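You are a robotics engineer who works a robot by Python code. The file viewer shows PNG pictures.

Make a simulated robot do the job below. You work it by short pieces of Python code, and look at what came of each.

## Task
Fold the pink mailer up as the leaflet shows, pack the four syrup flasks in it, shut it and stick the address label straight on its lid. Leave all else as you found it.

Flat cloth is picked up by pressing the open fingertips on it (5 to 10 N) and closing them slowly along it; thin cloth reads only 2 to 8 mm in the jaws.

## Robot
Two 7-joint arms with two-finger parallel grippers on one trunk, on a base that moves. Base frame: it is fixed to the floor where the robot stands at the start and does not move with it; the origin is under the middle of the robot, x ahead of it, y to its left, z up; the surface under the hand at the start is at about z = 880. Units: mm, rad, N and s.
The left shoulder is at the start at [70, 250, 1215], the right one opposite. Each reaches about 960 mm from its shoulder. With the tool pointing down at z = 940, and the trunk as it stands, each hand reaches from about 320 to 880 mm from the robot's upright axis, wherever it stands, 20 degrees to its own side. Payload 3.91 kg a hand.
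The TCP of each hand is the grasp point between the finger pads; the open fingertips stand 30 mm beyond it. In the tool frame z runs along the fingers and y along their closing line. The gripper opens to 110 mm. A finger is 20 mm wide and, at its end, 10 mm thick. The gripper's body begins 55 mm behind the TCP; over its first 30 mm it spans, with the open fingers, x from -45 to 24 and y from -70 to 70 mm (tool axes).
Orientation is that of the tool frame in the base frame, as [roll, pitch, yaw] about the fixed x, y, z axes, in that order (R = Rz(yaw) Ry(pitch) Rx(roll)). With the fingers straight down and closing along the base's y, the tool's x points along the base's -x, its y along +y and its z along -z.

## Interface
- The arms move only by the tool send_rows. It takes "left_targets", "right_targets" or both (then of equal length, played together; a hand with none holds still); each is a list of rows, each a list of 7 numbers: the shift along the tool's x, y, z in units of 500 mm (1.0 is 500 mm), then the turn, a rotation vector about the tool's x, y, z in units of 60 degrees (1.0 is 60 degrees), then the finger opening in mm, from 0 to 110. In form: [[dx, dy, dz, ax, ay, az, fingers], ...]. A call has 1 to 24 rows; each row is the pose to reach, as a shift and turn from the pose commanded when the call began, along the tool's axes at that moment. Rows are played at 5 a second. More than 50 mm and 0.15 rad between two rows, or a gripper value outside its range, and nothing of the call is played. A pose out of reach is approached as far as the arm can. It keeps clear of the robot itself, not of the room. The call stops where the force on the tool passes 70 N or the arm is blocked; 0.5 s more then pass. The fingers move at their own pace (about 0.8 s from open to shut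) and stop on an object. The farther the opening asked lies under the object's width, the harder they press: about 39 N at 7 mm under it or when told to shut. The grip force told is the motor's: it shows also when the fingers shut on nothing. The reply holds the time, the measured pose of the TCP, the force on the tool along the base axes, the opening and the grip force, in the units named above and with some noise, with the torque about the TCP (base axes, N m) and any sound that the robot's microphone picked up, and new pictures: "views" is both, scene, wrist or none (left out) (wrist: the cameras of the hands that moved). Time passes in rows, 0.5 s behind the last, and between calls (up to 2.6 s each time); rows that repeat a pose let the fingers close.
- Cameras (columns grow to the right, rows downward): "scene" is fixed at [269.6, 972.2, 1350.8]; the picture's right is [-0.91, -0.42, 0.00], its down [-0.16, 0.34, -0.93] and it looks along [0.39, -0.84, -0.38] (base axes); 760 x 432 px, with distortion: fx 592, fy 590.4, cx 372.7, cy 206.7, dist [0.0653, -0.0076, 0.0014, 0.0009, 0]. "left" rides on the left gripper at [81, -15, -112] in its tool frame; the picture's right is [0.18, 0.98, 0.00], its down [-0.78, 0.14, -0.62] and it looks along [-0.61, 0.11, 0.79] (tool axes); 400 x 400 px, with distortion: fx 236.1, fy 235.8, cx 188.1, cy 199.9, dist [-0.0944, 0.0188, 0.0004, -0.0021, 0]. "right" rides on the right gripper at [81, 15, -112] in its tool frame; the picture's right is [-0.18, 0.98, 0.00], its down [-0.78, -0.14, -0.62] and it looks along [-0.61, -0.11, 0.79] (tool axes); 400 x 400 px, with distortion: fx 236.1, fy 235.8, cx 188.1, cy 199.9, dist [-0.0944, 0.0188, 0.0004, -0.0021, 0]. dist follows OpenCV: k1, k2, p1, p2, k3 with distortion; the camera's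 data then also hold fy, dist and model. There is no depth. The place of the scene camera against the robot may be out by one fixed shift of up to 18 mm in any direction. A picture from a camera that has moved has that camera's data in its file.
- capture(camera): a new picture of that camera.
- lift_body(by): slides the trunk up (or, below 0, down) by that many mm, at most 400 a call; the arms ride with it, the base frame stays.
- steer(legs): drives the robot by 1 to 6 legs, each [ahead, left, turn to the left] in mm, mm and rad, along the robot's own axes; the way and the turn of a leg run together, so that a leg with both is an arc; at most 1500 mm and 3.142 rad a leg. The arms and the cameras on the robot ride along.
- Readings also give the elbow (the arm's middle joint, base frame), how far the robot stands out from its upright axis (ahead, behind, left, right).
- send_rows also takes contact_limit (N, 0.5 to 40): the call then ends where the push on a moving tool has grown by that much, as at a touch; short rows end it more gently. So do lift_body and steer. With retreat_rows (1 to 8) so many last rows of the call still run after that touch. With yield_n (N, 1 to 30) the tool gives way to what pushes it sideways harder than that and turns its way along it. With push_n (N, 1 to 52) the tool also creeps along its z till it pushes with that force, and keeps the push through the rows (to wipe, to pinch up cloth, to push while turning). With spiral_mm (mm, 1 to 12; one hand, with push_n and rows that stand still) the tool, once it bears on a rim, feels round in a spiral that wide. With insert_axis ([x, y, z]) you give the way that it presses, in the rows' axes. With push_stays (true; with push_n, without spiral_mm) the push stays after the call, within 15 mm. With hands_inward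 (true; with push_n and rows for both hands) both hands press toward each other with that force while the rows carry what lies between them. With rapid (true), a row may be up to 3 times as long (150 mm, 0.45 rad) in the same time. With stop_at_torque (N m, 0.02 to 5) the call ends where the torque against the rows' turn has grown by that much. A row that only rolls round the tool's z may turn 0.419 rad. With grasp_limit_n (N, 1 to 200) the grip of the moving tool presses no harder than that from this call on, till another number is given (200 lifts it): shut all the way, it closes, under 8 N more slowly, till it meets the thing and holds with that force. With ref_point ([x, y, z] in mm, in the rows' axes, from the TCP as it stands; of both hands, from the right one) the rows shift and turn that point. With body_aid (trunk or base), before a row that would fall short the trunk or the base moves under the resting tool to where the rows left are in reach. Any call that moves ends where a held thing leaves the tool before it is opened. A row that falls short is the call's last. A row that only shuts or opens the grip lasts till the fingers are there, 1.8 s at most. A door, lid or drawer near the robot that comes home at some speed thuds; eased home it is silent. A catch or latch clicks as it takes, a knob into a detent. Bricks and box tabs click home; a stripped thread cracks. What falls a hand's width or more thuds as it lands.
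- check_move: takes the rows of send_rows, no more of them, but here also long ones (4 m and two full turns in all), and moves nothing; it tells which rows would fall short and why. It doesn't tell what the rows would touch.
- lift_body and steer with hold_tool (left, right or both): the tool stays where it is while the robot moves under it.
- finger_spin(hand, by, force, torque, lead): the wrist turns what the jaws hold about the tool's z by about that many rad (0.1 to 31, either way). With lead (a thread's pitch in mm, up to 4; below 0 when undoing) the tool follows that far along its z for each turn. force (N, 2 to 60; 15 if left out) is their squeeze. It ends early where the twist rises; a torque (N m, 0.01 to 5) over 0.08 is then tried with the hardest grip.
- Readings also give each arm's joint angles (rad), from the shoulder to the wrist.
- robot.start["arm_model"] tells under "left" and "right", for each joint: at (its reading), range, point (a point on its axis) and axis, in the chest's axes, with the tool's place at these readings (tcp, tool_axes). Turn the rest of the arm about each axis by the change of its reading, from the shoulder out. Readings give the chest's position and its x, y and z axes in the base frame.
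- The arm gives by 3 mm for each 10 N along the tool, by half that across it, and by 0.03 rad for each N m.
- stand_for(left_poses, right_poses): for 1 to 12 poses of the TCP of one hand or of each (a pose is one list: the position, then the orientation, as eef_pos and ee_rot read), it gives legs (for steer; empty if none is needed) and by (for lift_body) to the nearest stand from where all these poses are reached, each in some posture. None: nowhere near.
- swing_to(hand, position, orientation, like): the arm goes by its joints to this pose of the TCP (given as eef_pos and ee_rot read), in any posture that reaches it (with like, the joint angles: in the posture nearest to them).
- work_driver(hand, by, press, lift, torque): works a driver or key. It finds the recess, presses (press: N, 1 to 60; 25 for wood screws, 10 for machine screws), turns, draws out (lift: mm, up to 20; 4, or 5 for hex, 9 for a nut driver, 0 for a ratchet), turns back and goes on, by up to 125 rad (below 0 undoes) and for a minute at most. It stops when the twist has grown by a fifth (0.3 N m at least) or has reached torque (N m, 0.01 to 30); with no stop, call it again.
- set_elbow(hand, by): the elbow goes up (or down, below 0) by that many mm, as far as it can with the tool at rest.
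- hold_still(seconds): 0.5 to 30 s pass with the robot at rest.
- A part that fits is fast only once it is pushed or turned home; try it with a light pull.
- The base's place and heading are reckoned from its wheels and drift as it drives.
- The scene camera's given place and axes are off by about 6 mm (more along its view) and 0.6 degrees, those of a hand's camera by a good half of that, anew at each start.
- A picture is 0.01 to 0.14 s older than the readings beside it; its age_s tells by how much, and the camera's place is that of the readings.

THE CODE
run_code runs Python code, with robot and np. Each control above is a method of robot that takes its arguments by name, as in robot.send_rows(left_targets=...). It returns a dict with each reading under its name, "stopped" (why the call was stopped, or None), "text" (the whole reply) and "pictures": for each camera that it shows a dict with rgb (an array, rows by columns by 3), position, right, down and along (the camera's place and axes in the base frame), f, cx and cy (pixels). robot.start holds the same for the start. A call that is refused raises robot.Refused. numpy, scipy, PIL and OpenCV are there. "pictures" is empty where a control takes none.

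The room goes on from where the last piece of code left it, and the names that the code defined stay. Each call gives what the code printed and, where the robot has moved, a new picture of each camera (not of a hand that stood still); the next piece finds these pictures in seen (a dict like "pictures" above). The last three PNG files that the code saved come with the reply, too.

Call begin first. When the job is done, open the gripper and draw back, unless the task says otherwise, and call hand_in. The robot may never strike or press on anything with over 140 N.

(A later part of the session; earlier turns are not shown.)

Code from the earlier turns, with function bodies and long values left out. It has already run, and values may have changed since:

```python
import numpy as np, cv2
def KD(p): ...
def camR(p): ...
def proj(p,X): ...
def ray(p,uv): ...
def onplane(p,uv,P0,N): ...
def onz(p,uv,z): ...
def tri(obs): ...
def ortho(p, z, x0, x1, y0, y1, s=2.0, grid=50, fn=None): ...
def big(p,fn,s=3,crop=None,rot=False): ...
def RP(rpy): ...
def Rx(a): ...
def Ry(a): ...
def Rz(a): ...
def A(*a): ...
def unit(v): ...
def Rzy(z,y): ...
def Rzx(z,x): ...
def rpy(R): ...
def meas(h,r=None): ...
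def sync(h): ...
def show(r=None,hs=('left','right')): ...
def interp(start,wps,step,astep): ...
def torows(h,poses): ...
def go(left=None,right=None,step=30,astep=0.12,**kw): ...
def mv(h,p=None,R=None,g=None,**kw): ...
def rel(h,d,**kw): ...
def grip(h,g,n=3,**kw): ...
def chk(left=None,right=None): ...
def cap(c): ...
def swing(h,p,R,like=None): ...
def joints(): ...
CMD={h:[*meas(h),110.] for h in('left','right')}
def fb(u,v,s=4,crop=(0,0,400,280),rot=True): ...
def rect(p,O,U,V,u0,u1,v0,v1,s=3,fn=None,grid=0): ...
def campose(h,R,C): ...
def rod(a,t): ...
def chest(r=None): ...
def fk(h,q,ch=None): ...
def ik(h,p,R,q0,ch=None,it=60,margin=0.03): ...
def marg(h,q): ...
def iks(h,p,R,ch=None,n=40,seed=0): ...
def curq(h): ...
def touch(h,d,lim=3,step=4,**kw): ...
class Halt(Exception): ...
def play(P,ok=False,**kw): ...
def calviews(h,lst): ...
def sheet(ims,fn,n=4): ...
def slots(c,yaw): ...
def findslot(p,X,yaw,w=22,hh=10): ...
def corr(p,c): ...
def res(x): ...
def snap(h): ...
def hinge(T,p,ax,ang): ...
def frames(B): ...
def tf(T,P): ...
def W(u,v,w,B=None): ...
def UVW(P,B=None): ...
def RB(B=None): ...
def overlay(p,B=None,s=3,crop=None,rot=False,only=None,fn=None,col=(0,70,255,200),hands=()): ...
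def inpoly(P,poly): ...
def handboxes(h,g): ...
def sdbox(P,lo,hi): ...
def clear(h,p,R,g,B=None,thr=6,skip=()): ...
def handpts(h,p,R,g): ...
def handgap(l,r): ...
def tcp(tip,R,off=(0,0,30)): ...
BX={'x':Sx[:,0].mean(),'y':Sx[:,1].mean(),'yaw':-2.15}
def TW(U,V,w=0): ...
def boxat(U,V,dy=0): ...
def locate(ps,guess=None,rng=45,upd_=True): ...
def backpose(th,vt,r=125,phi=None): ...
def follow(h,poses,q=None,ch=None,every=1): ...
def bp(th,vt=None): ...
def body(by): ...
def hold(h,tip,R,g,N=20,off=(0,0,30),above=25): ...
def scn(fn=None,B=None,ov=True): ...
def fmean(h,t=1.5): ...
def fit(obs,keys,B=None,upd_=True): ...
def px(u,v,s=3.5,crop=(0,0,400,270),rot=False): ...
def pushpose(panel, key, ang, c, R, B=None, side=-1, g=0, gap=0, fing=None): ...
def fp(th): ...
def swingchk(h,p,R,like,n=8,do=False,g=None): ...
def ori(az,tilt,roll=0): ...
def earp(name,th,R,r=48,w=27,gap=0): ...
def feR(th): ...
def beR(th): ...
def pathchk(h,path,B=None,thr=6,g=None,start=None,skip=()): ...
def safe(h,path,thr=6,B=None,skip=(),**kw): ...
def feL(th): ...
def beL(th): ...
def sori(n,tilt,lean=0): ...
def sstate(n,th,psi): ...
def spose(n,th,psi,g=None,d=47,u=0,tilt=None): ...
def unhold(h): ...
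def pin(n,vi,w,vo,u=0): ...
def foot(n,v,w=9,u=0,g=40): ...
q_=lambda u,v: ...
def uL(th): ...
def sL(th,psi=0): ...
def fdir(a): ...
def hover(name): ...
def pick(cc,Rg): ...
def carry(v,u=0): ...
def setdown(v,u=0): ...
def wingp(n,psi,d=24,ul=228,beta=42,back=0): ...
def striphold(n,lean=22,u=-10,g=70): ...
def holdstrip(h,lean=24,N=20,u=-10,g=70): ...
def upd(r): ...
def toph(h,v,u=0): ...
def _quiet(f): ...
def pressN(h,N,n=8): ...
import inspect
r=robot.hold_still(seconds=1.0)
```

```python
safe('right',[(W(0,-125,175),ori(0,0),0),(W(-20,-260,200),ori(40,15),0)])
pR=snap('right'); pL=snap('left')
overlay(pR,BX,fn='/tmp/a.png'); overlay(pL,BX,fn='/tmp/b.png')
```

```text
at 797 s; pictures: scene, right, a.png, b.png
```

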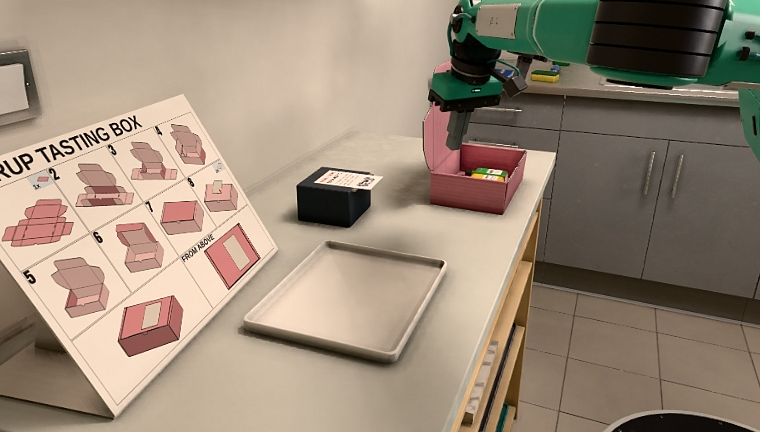

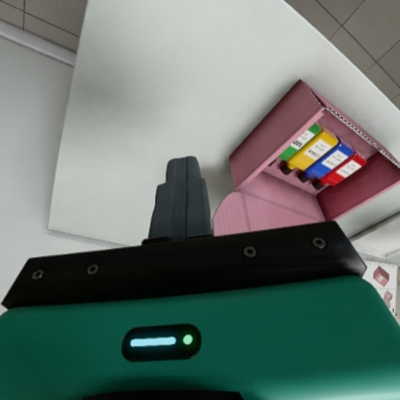

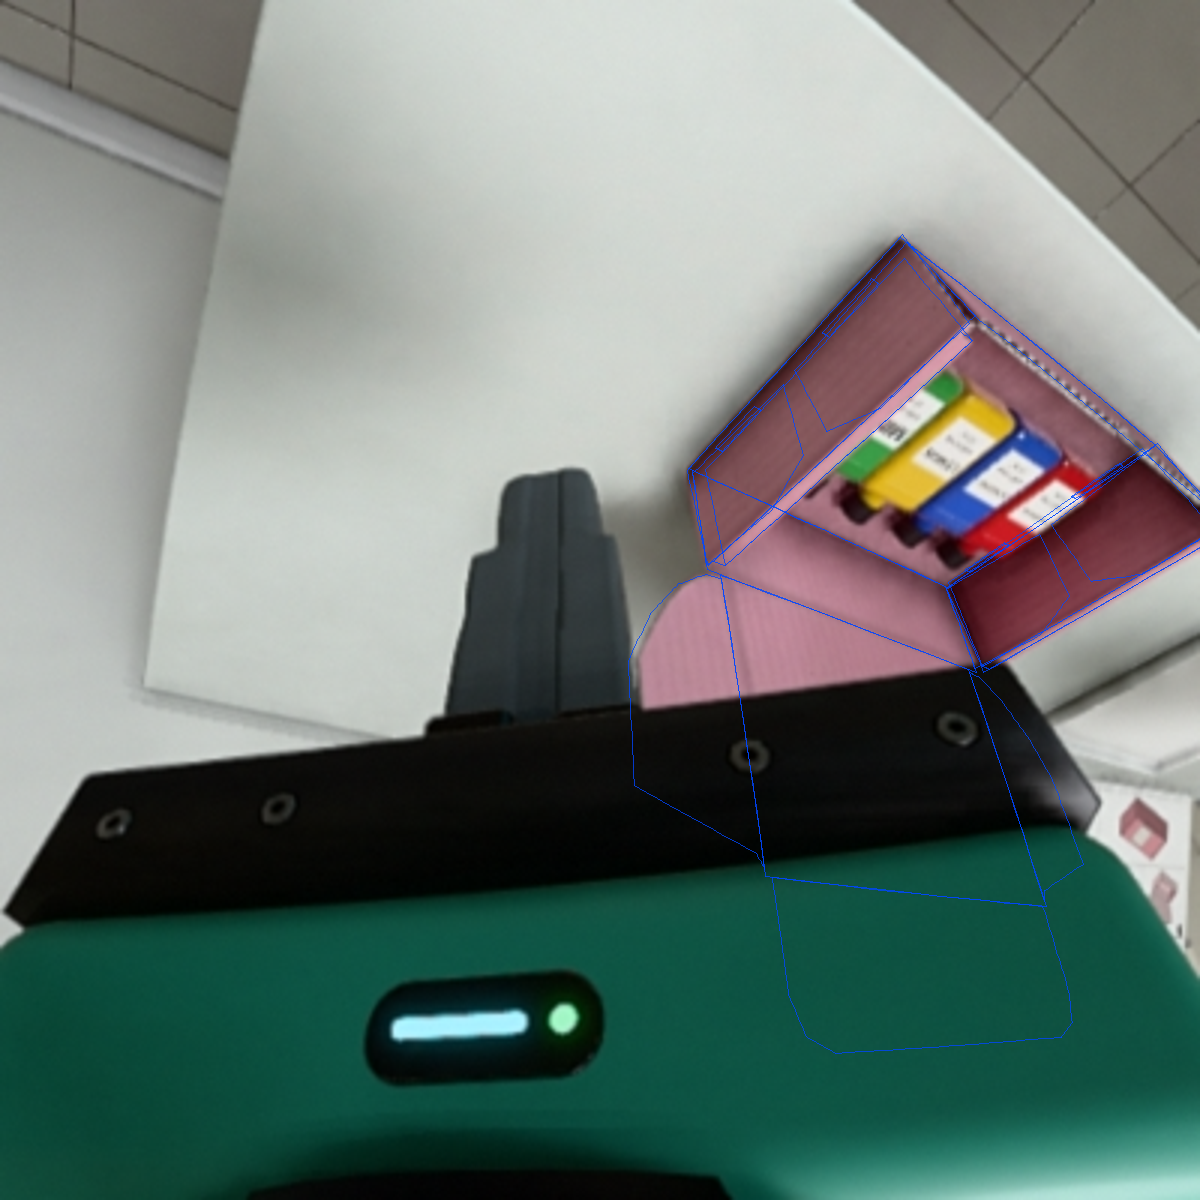

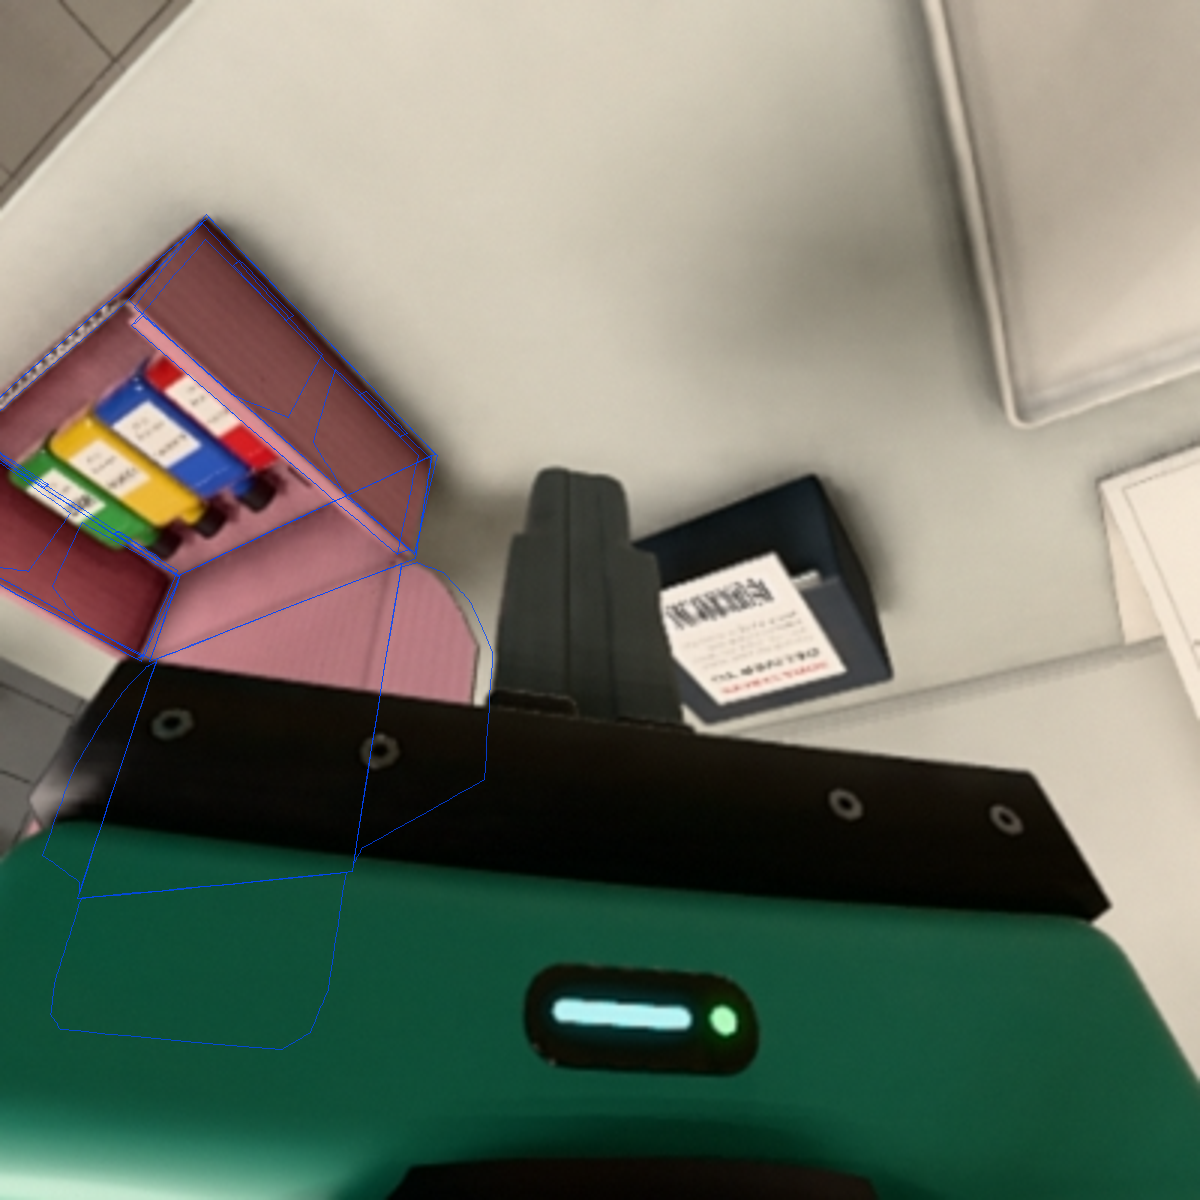

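```python
BX['lid']=2.5
p0,Rw=wingp('R',0,d=26,back=95)
print(UVW(p0),Rw.round(2)); joints() 
path=[(p0,Rw,24)]
print(pathchk('right',path,None,6))
print(chk('right',path) if 'chk' in globals() else None)
```

```text
[  84.43 -223.39  237.9 ] [[ 0.   -1.   -0.04]
 [-0.67 -0.03  0.74]
 [-0.74  0.03 -0.67]]
left [1.81, 0.916, -1.782, 1.916, 1.621, -1.244, 0.288] elbow [265.3, 346.5, 1287.9]
right [1.857, 1.063, -1.831, 1.937, 1.646, -1.257, 0.173] elbow [261.6, -803.2, 1286.4]
chest [-30.4, -222.4, 1230.2] [-37.7, -221.7, 0.035]
True
Traceback (most recent call last):
  File "code85", line 6, in <module>
    print(chk('right',path) if 'chk' in globals() else None)
          ~~~^^^^^^^^^^^^^^
ValueError: could not convert string to float: 'r'
at 797 s; pictures: none, as the robot has not moved
```

```python
seq=[(a,b) for a,b,c in interp(CMD['right'],[(p0,Rw,24)],25,0.2)]
q=follow('right',seq,every=3)
q=follow('right',[wingp('R',0,d=26,back=b) for b in (80,60,40,20,0)]+[wingp('R',ps,d=26) for ps in range(10,135,10)]+[wingp('R',132,d=26)],q=q,every=2)
```

```text
0 OK  [ 1.82  1.06 -1.79  1.86  1.74 -1.18 -0.05] m 0.65 [ 267.34 -800.54 1278.28]
3 OK  [ 1.68  0.99 -1.65  1.6   2.11 -1.13 -0.76] m 0.75 [ 292.81 -784.9  1253.  ]
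5 OK  [ 1.58  0.88 -1.54  1.34  2.34 -1.27 -1.2 ] m 0.52 [ 328.17 -754.66 1231.59]
0 OK  [ 1.56  0.87 -1.54  1.36  2.34 -1.24 -1.19] m 0.53 [ 331.31 -751.52 1227.85]
2 OK  [ 1.53  0.84 -1.56  1.38  2.32 -1.17 -1.18] m 0.55 [ 340.48 -741.65 1217.64]
4 OK  [ 1.49  0.79 -1.57  1.4   2.29 -1.1  -1.17] m 0.57 [ 350.63 -729.51 1206.84]
6 OK  [ 1.57  0.91 -1.69  1.66  2.09 -0.76 -0.71] m 0.77 [ 320.54 -762.   1228.19]
8 OK  [ 1.78  0.92 -1.96  1.87  1.58 -0.5   0.1 ] m 0.61 [ 312.45 -765.95 1275.49]
10 OK  [ 1.79  0.87 -1.97  2.01  0.94 -0.7   0.98] m 0.50 [ 325.86 -752.13 1282.61]
12 OK  [ 1.74  0.75 -1.9   2.06  0.75 -1.07  1.44] m 0.46 [ 358.58 -716.95 1275.26]
14 OK  [ 1.72  0.59 -1.86  2.    0.77 -1.41  1.75] m 0.51 [ 395.67 -661.26 1274.31]
16 OK  [ 1.69  0.42 -1.82  1.86  0.87 -1.68  1.98] m 0.32 [ 423.08 -601.16 1268.59]
18 OK  [ 1.67  0.33 -1.8   1.74  0.94 -1.82  2.1 ] m 0.19 [ 433.79 -567.51 1261.81]
at 797 s; pictures: none, as the robot has not moved
```

```python
safe('right',[(p0,Rw,24)])
go(right=[(*wingp('R',0,d=26,back=66),24)],quiet=True); sync('right'); go(right=[(*wingp('R',0,d=26,back=62),24)],quiet=True)
pR=snap('right'); overlay(pR,BX,fn='/tmp/a.png',crop=(0,0,400,270),s=3.5,rot=True)
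print(UVW(meas('right')[0]),UVW(wingp('R',0,d=26,back=62)[0]))
```

```text
[  84.83 -197.77  215.  ] [  83.8  -198.87  215.82]
at 801 s; pictures: scene, right, a.png
```

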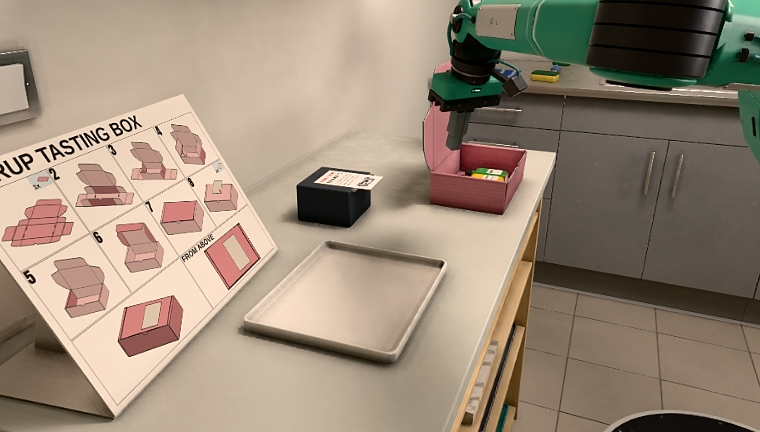

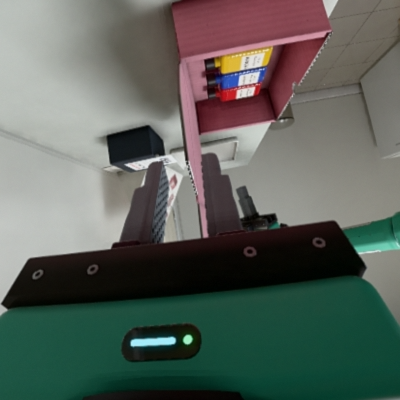

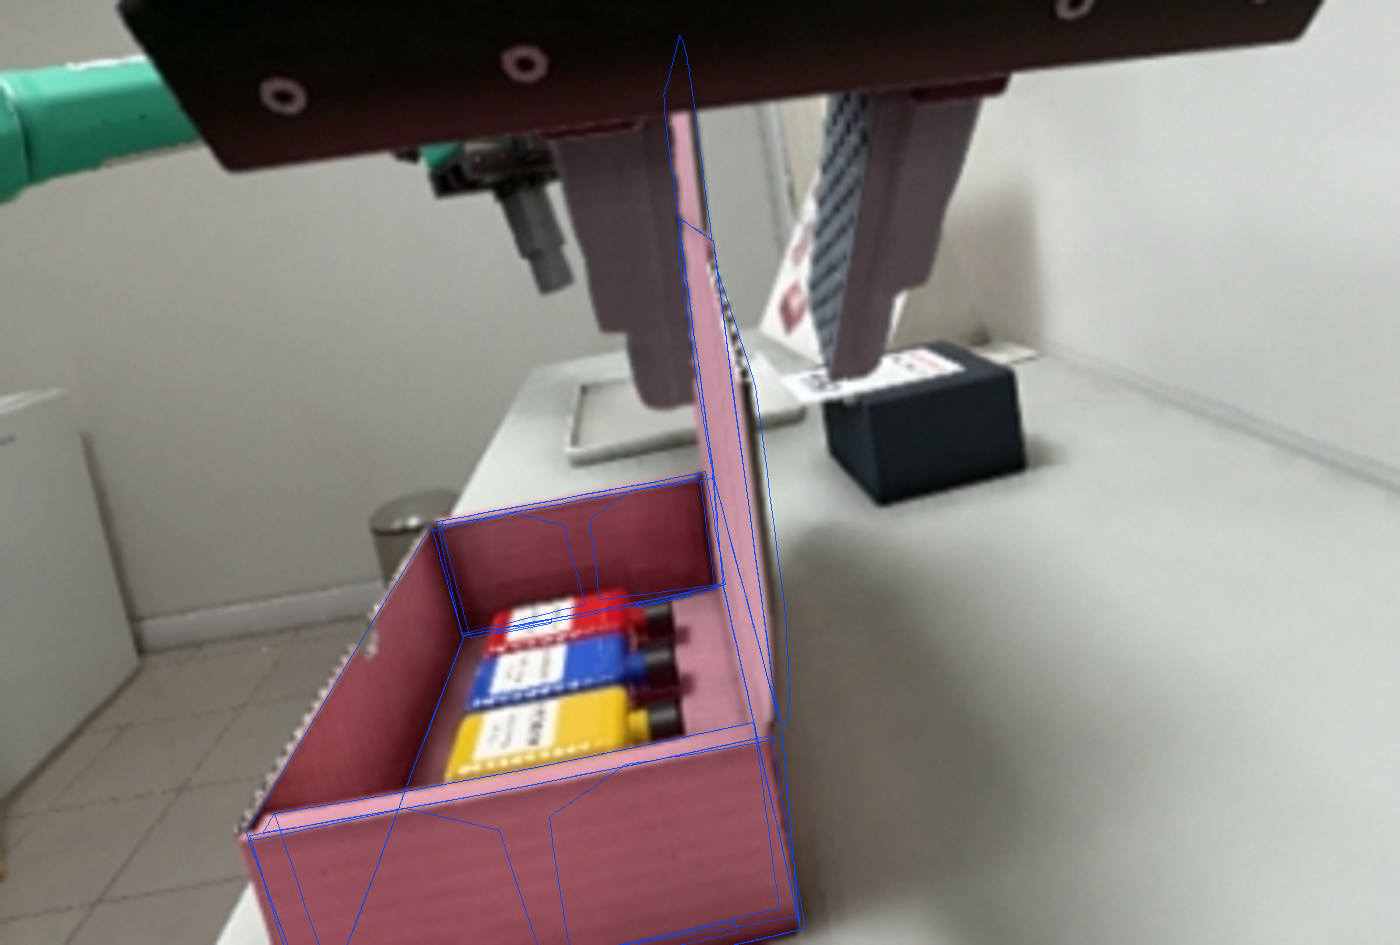

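```python
BX['lid']=3.0
holdstrip('left')
r=go(right=[(*wingp('R',0,d=26,back=30),24),(*wingp('R',0,d=26,back=0),24)],step=15,quiet=True,ok=True); print(r['stopped'],r['right_ft_force'])
sync('right'); r=go(right=[(*wingp('R',0,d=26,back=0),24)],quiet=True,ok=True)
print(UVW(meas('right')[0]),UVW(wingp('R',0,d=26)[0]))
r=go(right=[(None,None,5)]*2,quiet=True,ok=True); print(r['right_ft_force'],r['right_ft_torque'] if 'right_ft_torque' in r else '', [k for k in r if k.startswith('right')])
pR=snap('right'); overlay(pR,BX,fn='/tmp/a.png',crop=(0,0,400,270),s=3.5,rot=True)
```

```text
L [ 548.  -103.1  976.4] err [0.96 0.46 2.49] 0.2deg F [-0.5, -0.2, 0.2] g 69.5 0.1
  STOP stopped in row 7 (left hand): the force on the tool changed by as much as was asked; the commanded pose now lies on the row's line, as far along as the tool got
   left joints allow a turn about the tool's z of: [2.443, -3.665] | stopped in row 7 (left hand): the force on the tool changed by as much as was asked; the commanded pose now lies on the row's line, as far along as the tool got
  L [ 547.8 -104.3  976.1] err [-0.2 -1.2 -0.3] 0.6deg F [-3.1, 1.2, 20.8] g 69.5 0.1
   left joints allow a turn about the tool's z of: [2.443, -3.665]
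[ -9.17 116.28  68.61]
None [-0.4, 0.9, -0.3]
[  80.75 -153.21  174.8 ] [  81.7  -152.79  174.38]
[0.1, 0.2, -0.1]  ['right_eef_pos', 'right_ee_rot', 'right_ft_force', 'right_mean force', 'right_moment', 'right_grip_width', 'right_finger_force', 'right_joint angles', 'right_elbow', "right joints allow a turn about the tool's z of"]
at 812 s; pictures: scene, right, left, a.png
```

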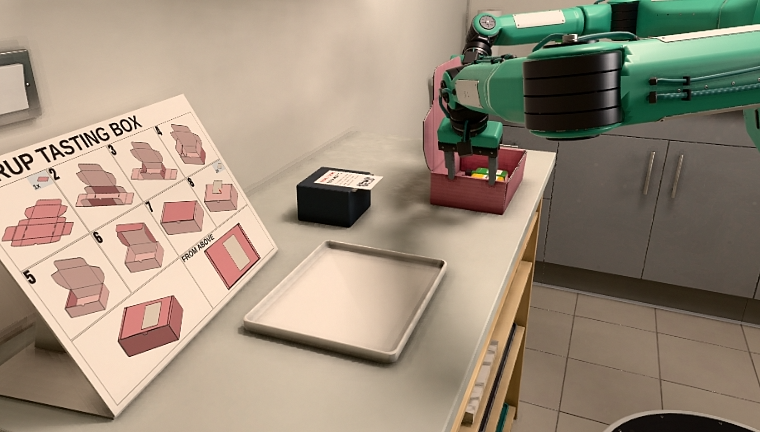

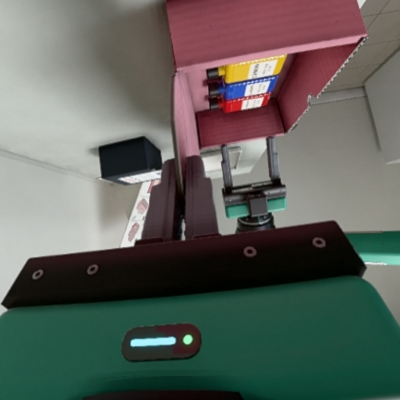

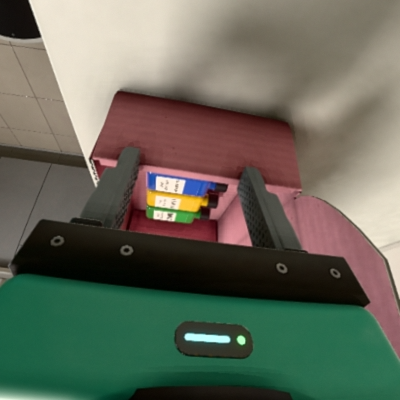

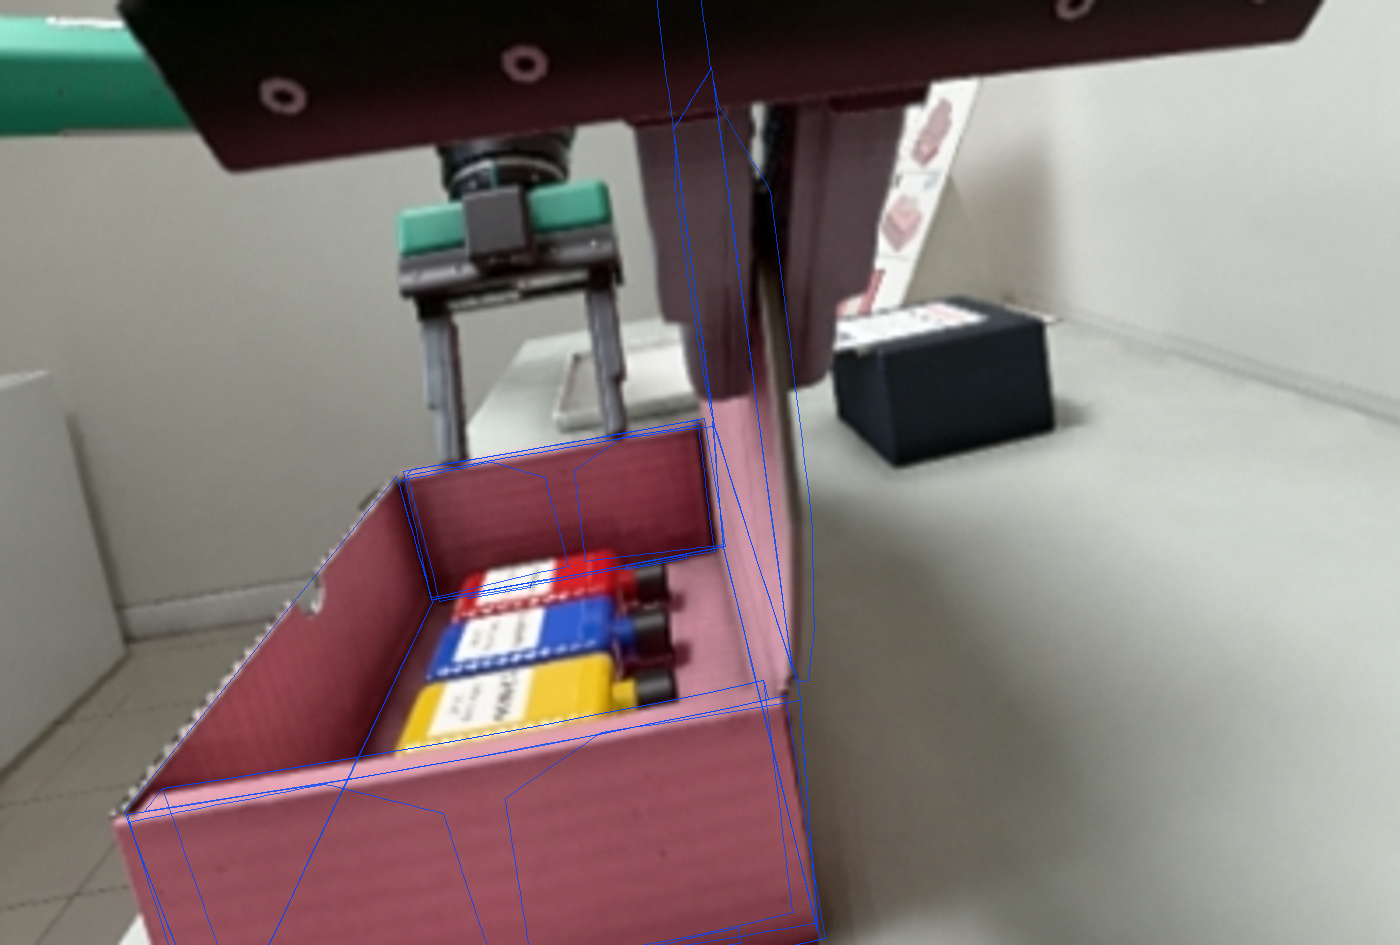

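```python
def wrot(h,n,angs,g=5,d=26):
    r=go(**{h:[(*wingp(n,a,d=d),g) for a in angs]},quiet=True,ok=True)
    print(angs[-1],r['stopped'],'F',r[h+'_ft_force'],'M',r[h+'_moment'],'g',r[h+'_grip_width'],'err',UVW(meas(h)[0])-UVW(wingp(n,angs[-1],d=d)[0])); return r
wrot('right','R',list(range(5,36,5)))
wrot('right','R',list(range(40,71,5)))
pR=snap('right'); overlay(pR,dict(BX,wingR=67),fn='/tmp/a.png',crop=(0,0,400,270),s=3.5,rot=True)
```

```text
35 None F [0.1, -1.6, -0.7] M [0.03, 0.01, 0.07] g 4.5 err [-2.03  0.74  0.47]
70 None F [0.2, -1.4, -0.5] M [0.01, 0.02, 0.01] g 4.1 err [-1.22 -0.31  1.12]
at 816 s; pictures: scene, right, a.png
```

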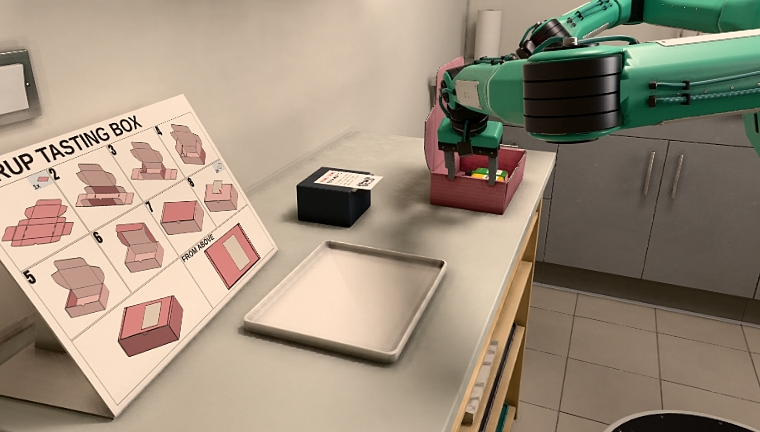

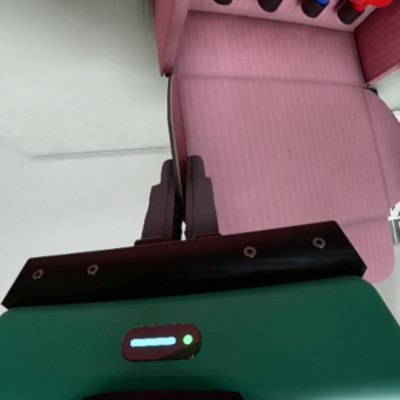

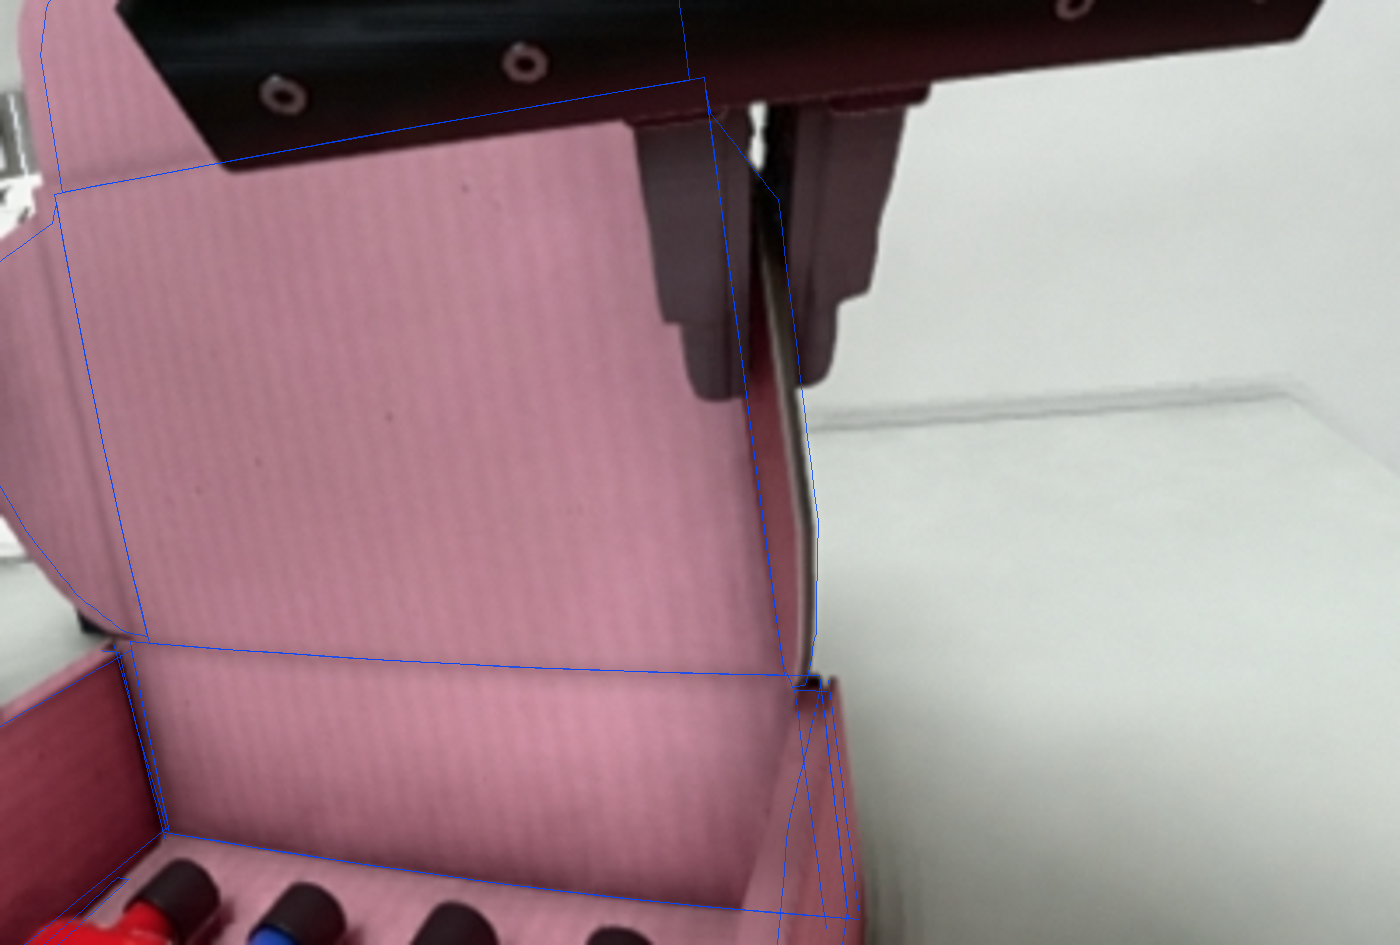

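```python
wrot('right','R',list(range(75,106,5)))
wrot('right','R',list(range(110,131,5))+[131])
pR=snap('right'); overlay(pR,dict(BX,wingR=127),fn='/tmp/a.png',crop=(0,0,400,270),s=3.5,rot=True)
wrot('right','R',list(range(125,94,-5)))
r=go(right=[(*wingp('R',94,d=26),16)]*3,quiet=True,ok=True); print(r['right_ft_force'])
pR=snap('right'); overlay(pR,dict(BX,wingR=92),fn='/tmp/b.png',crop=(0,0,400,270),s=3.5,rot=True)
```

```text
105 None F [-0.2, -1.9, 0.6] M [0.01, 0.0, 0.05] g 4.1 err [-0.98 -1.07  0.2 ]
131 None F [-0.8, -2.3, 0.2] M [-0.04, 0.0, 0.05] g 4.1 err [-1.4  -0.58 -0.4 ]
95 None F [-0.8, 0.0, 0.1] M [0.04, 0.0, 0.0] g 4.2 err [-1.07 -0.14 -0.43]
[0.0, -0.3, 0.0]
at 823 s; pictures: scene, right, a.png, b.png
```

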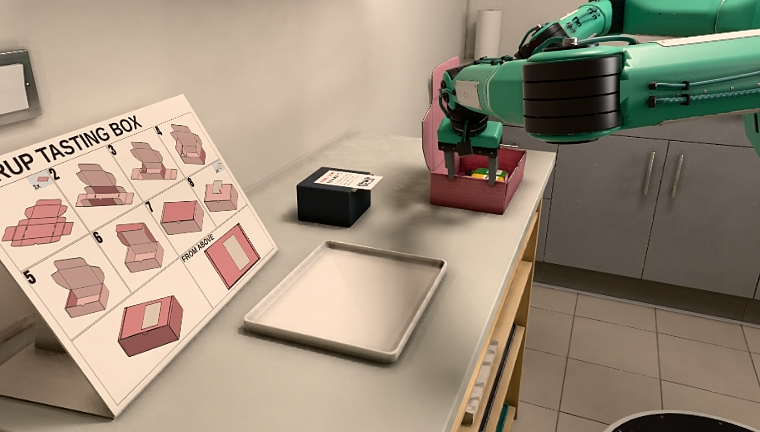

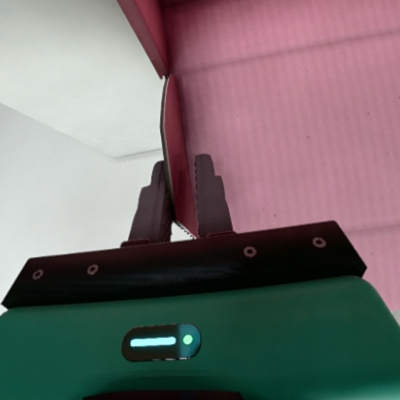

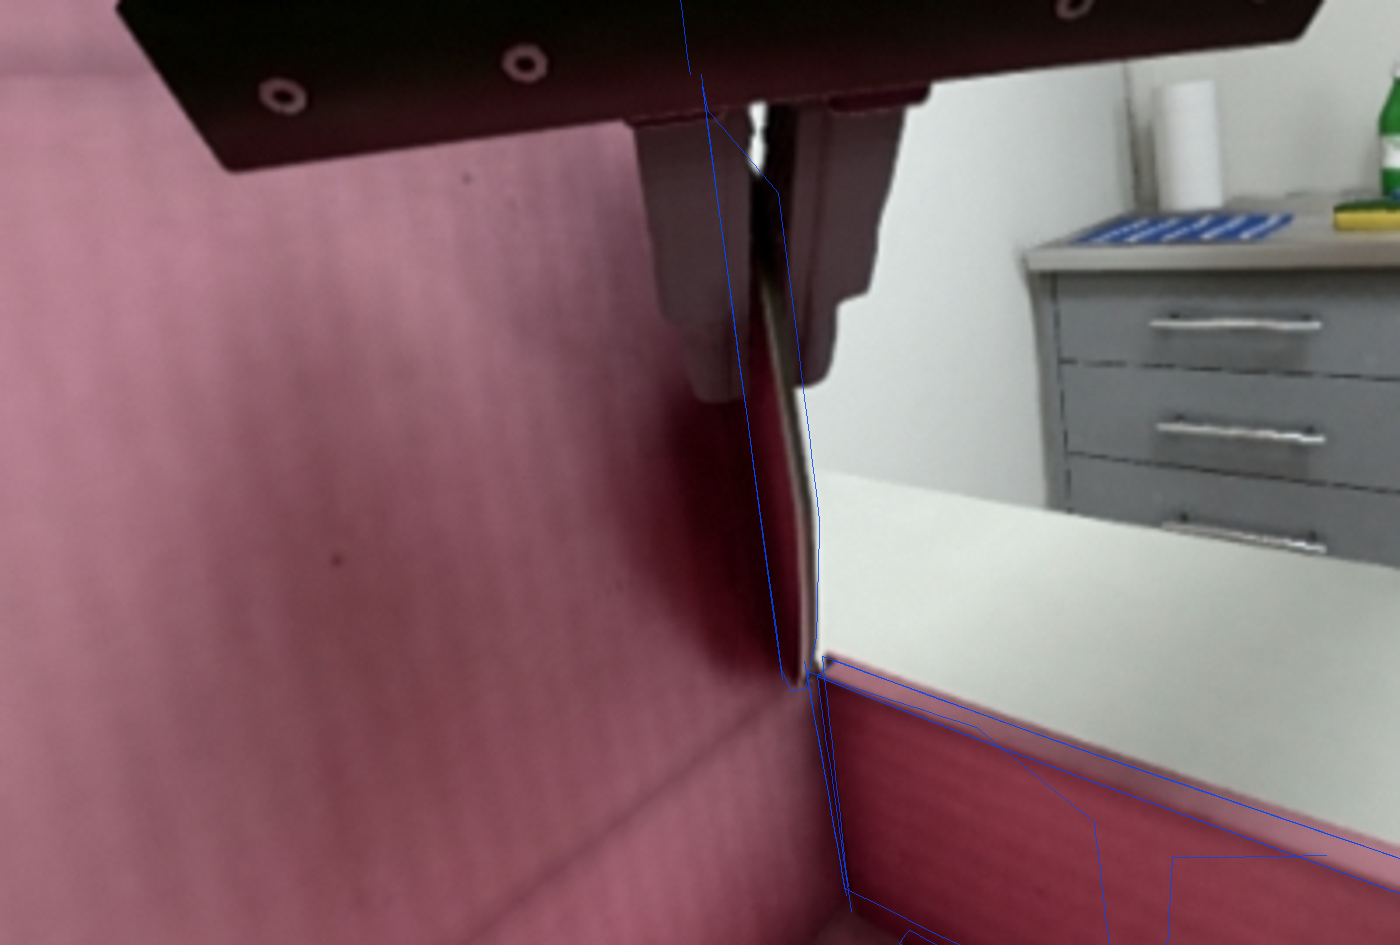

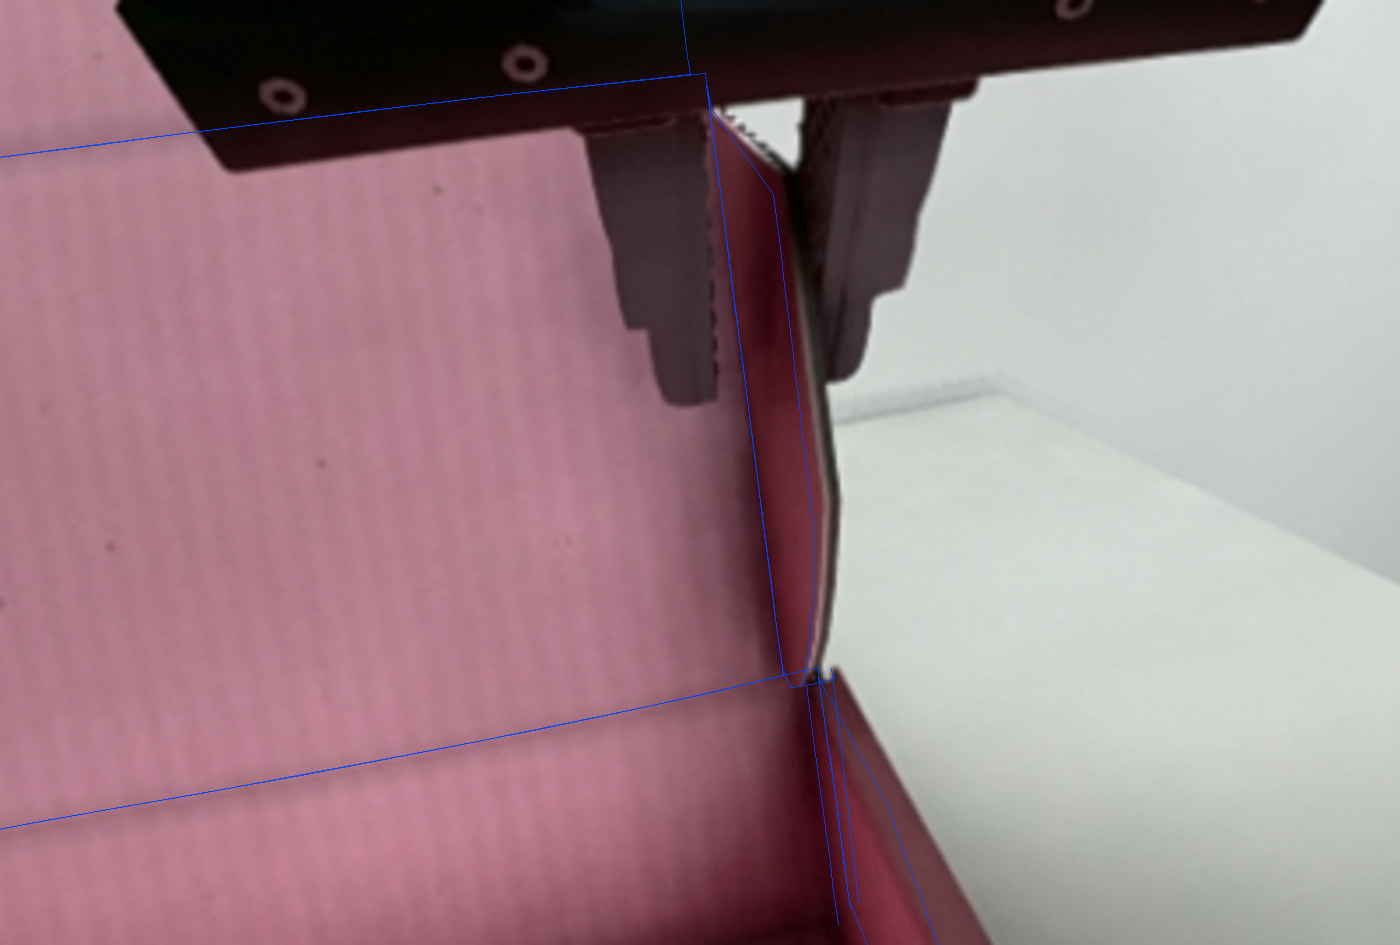

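```python
r=go(right=[(*wingp('R',90,d=26),34)]*3,quiet=True,ok=True); print(r['right_ft_force'])
pR=snap('right'); overlay(pR,dict(BX,wingR=85),fn='/tmp/b.png',crop=(0,0,400,270),s=3.5,rot=True)
```

```text
[0.3, -0.4, -0.8]
at 825 s; pictures: scene, right, b.png
```

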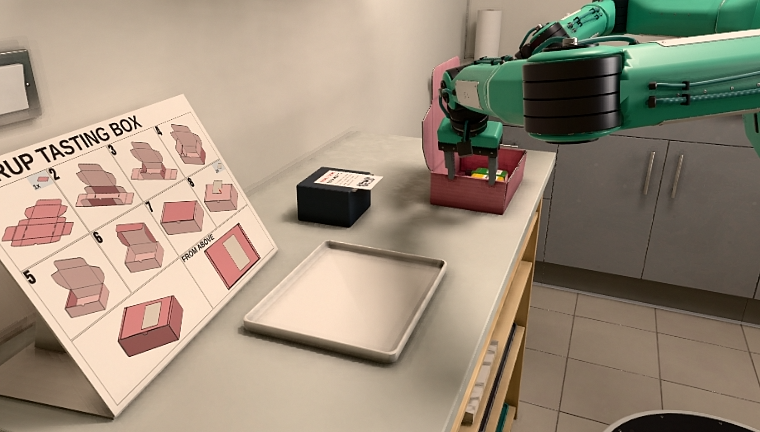

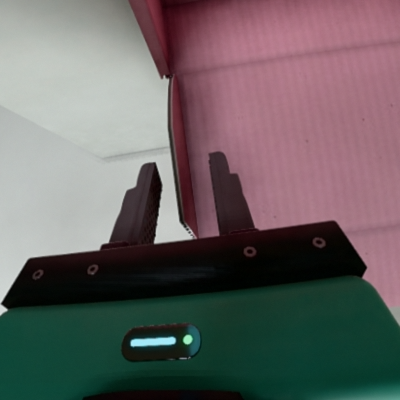

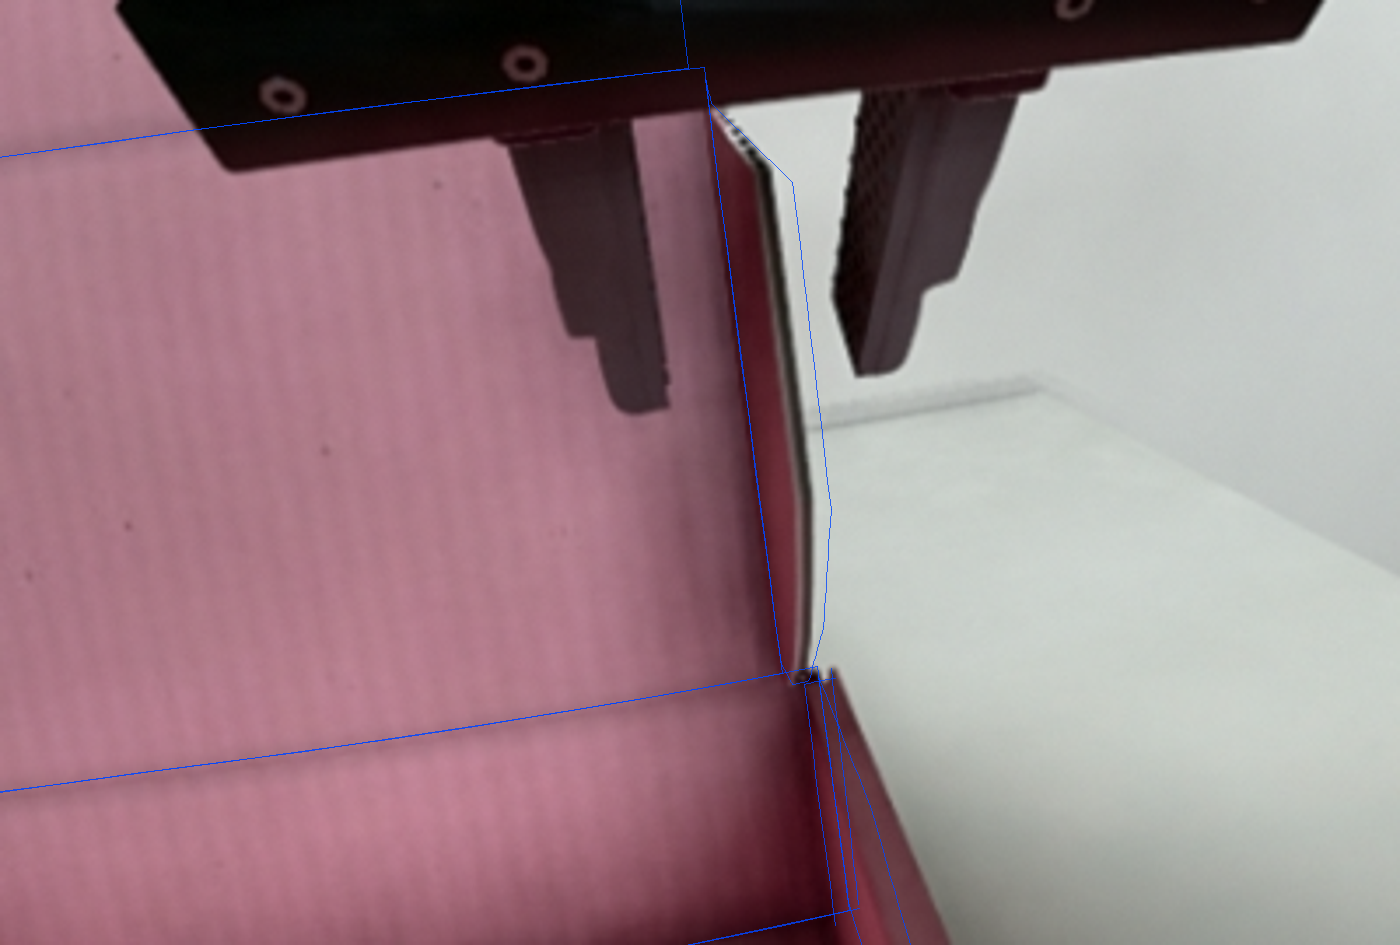

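```python
BX['wingR']=89
go(right=[(*wingp('R',90,d=26,back=40),34),(*wingp('R',90,d=26,back=85),34)],quiet=True); sync('right')
unhold('left')
t_,R_,g_=striphold('R'); Pr=tcp(t_,R_)
pl,Rl=wingp('L',0,d=26,back=95)
print(UVW(CMD['right'][0]),UVW(Pr),UVW(CMD['left'][0]),UVW(pl))
pathL=[(W(-10,190,190),CMD['left'][1],24),(pl,Rl,24)]
print(pathchk('left',pathL))
seq=[(a,b) for a,b,c in interp(CMD['left'],pathL,25,0.2)]
q=follow('left',seq,every=3)
q=follow('left',[wingp('L',0,d=26,back=b) for b in (80,60,40,20,0)]+[wingp('L',ps,d=26) for ps in range(10,135,10)]+[wingp('L',134,d=26)],q=q,every=3)
pathR=[(W(-40,-170,230),CMD['right'][1],40),(Pr+A(0,0,100),R_,70),(Pr+A(0,0,45),R_,70)]
print(pathchk('right',pathR))
seq=[(a,b) for a,b,c in interp(CMD['right'],pathR,25,0.2)]
q=follow('right',seq,every=3)
```

```text
[ -31.14 -106.95  232.1 ] [ -10.   -128.54  100.12] [-10.53 129.88 121.4 ] [ 82.96 223.39 237.93]
True
0 OK  [ 1.56  0.72 -1.66  1.77  1.76 -1.12 -0.58] m 0.74 [ 330.67  290.79 1227.57]
3 OK  [ 1.62  0.82 -1.61  1.79  1.85 -1.22 -0.65] m 0.73 [ 304.11  318.5  1248.28]
6 OK  [ 1.55  0.82 -1.5   1.57  2.07 -1.19 -0.92] m 0.79 [ 302.34  320.44 1228.08]
8 OK  [ 1.49  0.79 -1.41  1.4   2.23 -1.22 -1.07] m 0.64 [ 310.37  311.99 1214.  ]
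0 OK  [ 1.48  0.78 -1.42  1.4   2.22 -1.2  -1.07] m 0.65 [ 314.03  307.95 1209.89]
3 OK  [ 1.43  0.72 -1.45  1.42  2.17 -1.1  -1.05] m 0.69 [ 329.7   288.71 1192.86]
6 OK  [ 1.5   0.79 -1.6   1.67  1.91 -0.74 -0.53] m 0.84 [ 310.16  312.02 1211.54]
9 OK  [ 1.66  0.78 -1.81  1.94  1.04 -0.67  0.74] m 0.58 [ 313.97  308.31 1254.88]
12 OK  [ 1.6   0.61 -1.73  2.01  0.71 -1.21  1.44] m 0.51 [ 358.22  254.98 1239.29]
15 OK  [ 1.57  0.36 -1.7   1.85  0.75 -1.68  1.84] m 0.32 [ 403.75  166.21 1230.67]
18 OK  [ 1.53  0.18 -1.65  1.6   0.84 -1.95  2.07] m 0.06 [ 421.8    96.76 1217.26]
  !! (array([ -10., -129.,  200.]), ['wingR/tip- 2'], 221)
  !! (array([ -10., -129.,  189.]), ['wingR/tip- 2'], 222)
  !! (array([ -10., -129.,  178.]), ['wingR/tip- 2'], 224)
  !! (array([ -10., -129.,  167.]), ['wingR/tip- 1'], 221)
  !! (array([ -10., -129.,  156.]), ['wingR/tip- 1'], 219)
  !! (array([ -10., -129.,  145.]), ['wingR/tip- 2'], 218)
False
0 OK  [ 1.62  0.8  -1.6   2.27  0.78 -1.5   1.51] m 0.24 [ 349.04 -732.85 1246.57]
3 OK  [ 1.63  0.97 -1.61  2.29  0.85 -1.3   1.25] m 0.22 [ 302.38 -778.42 1246.97]
6 OK  [ 1.68  0.99 -1.65  2.15  1.23 -1.04  0.55] m 0.36 [ 292.89 -785.5  1256.76]
9 OK  [ 1.69  0.91 -1.65  1.95  1.67 -1.08 -0.21] m 0.57 [ 317.34 -764.35 1261.83]
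12 OK  [ 1.64  0.81 -1.66  1.79  1.84 -1.21 -0.64] m 0.72 [ 345.94 -735.98 1253.27]
14 OK  [ 1.59  0.81 -1.68  1.79  1.79 -1.16 -0.65] m 0.72 [ 347.3  -735.1  1237.98]
at 827 s; pictures: scene, right, left
```

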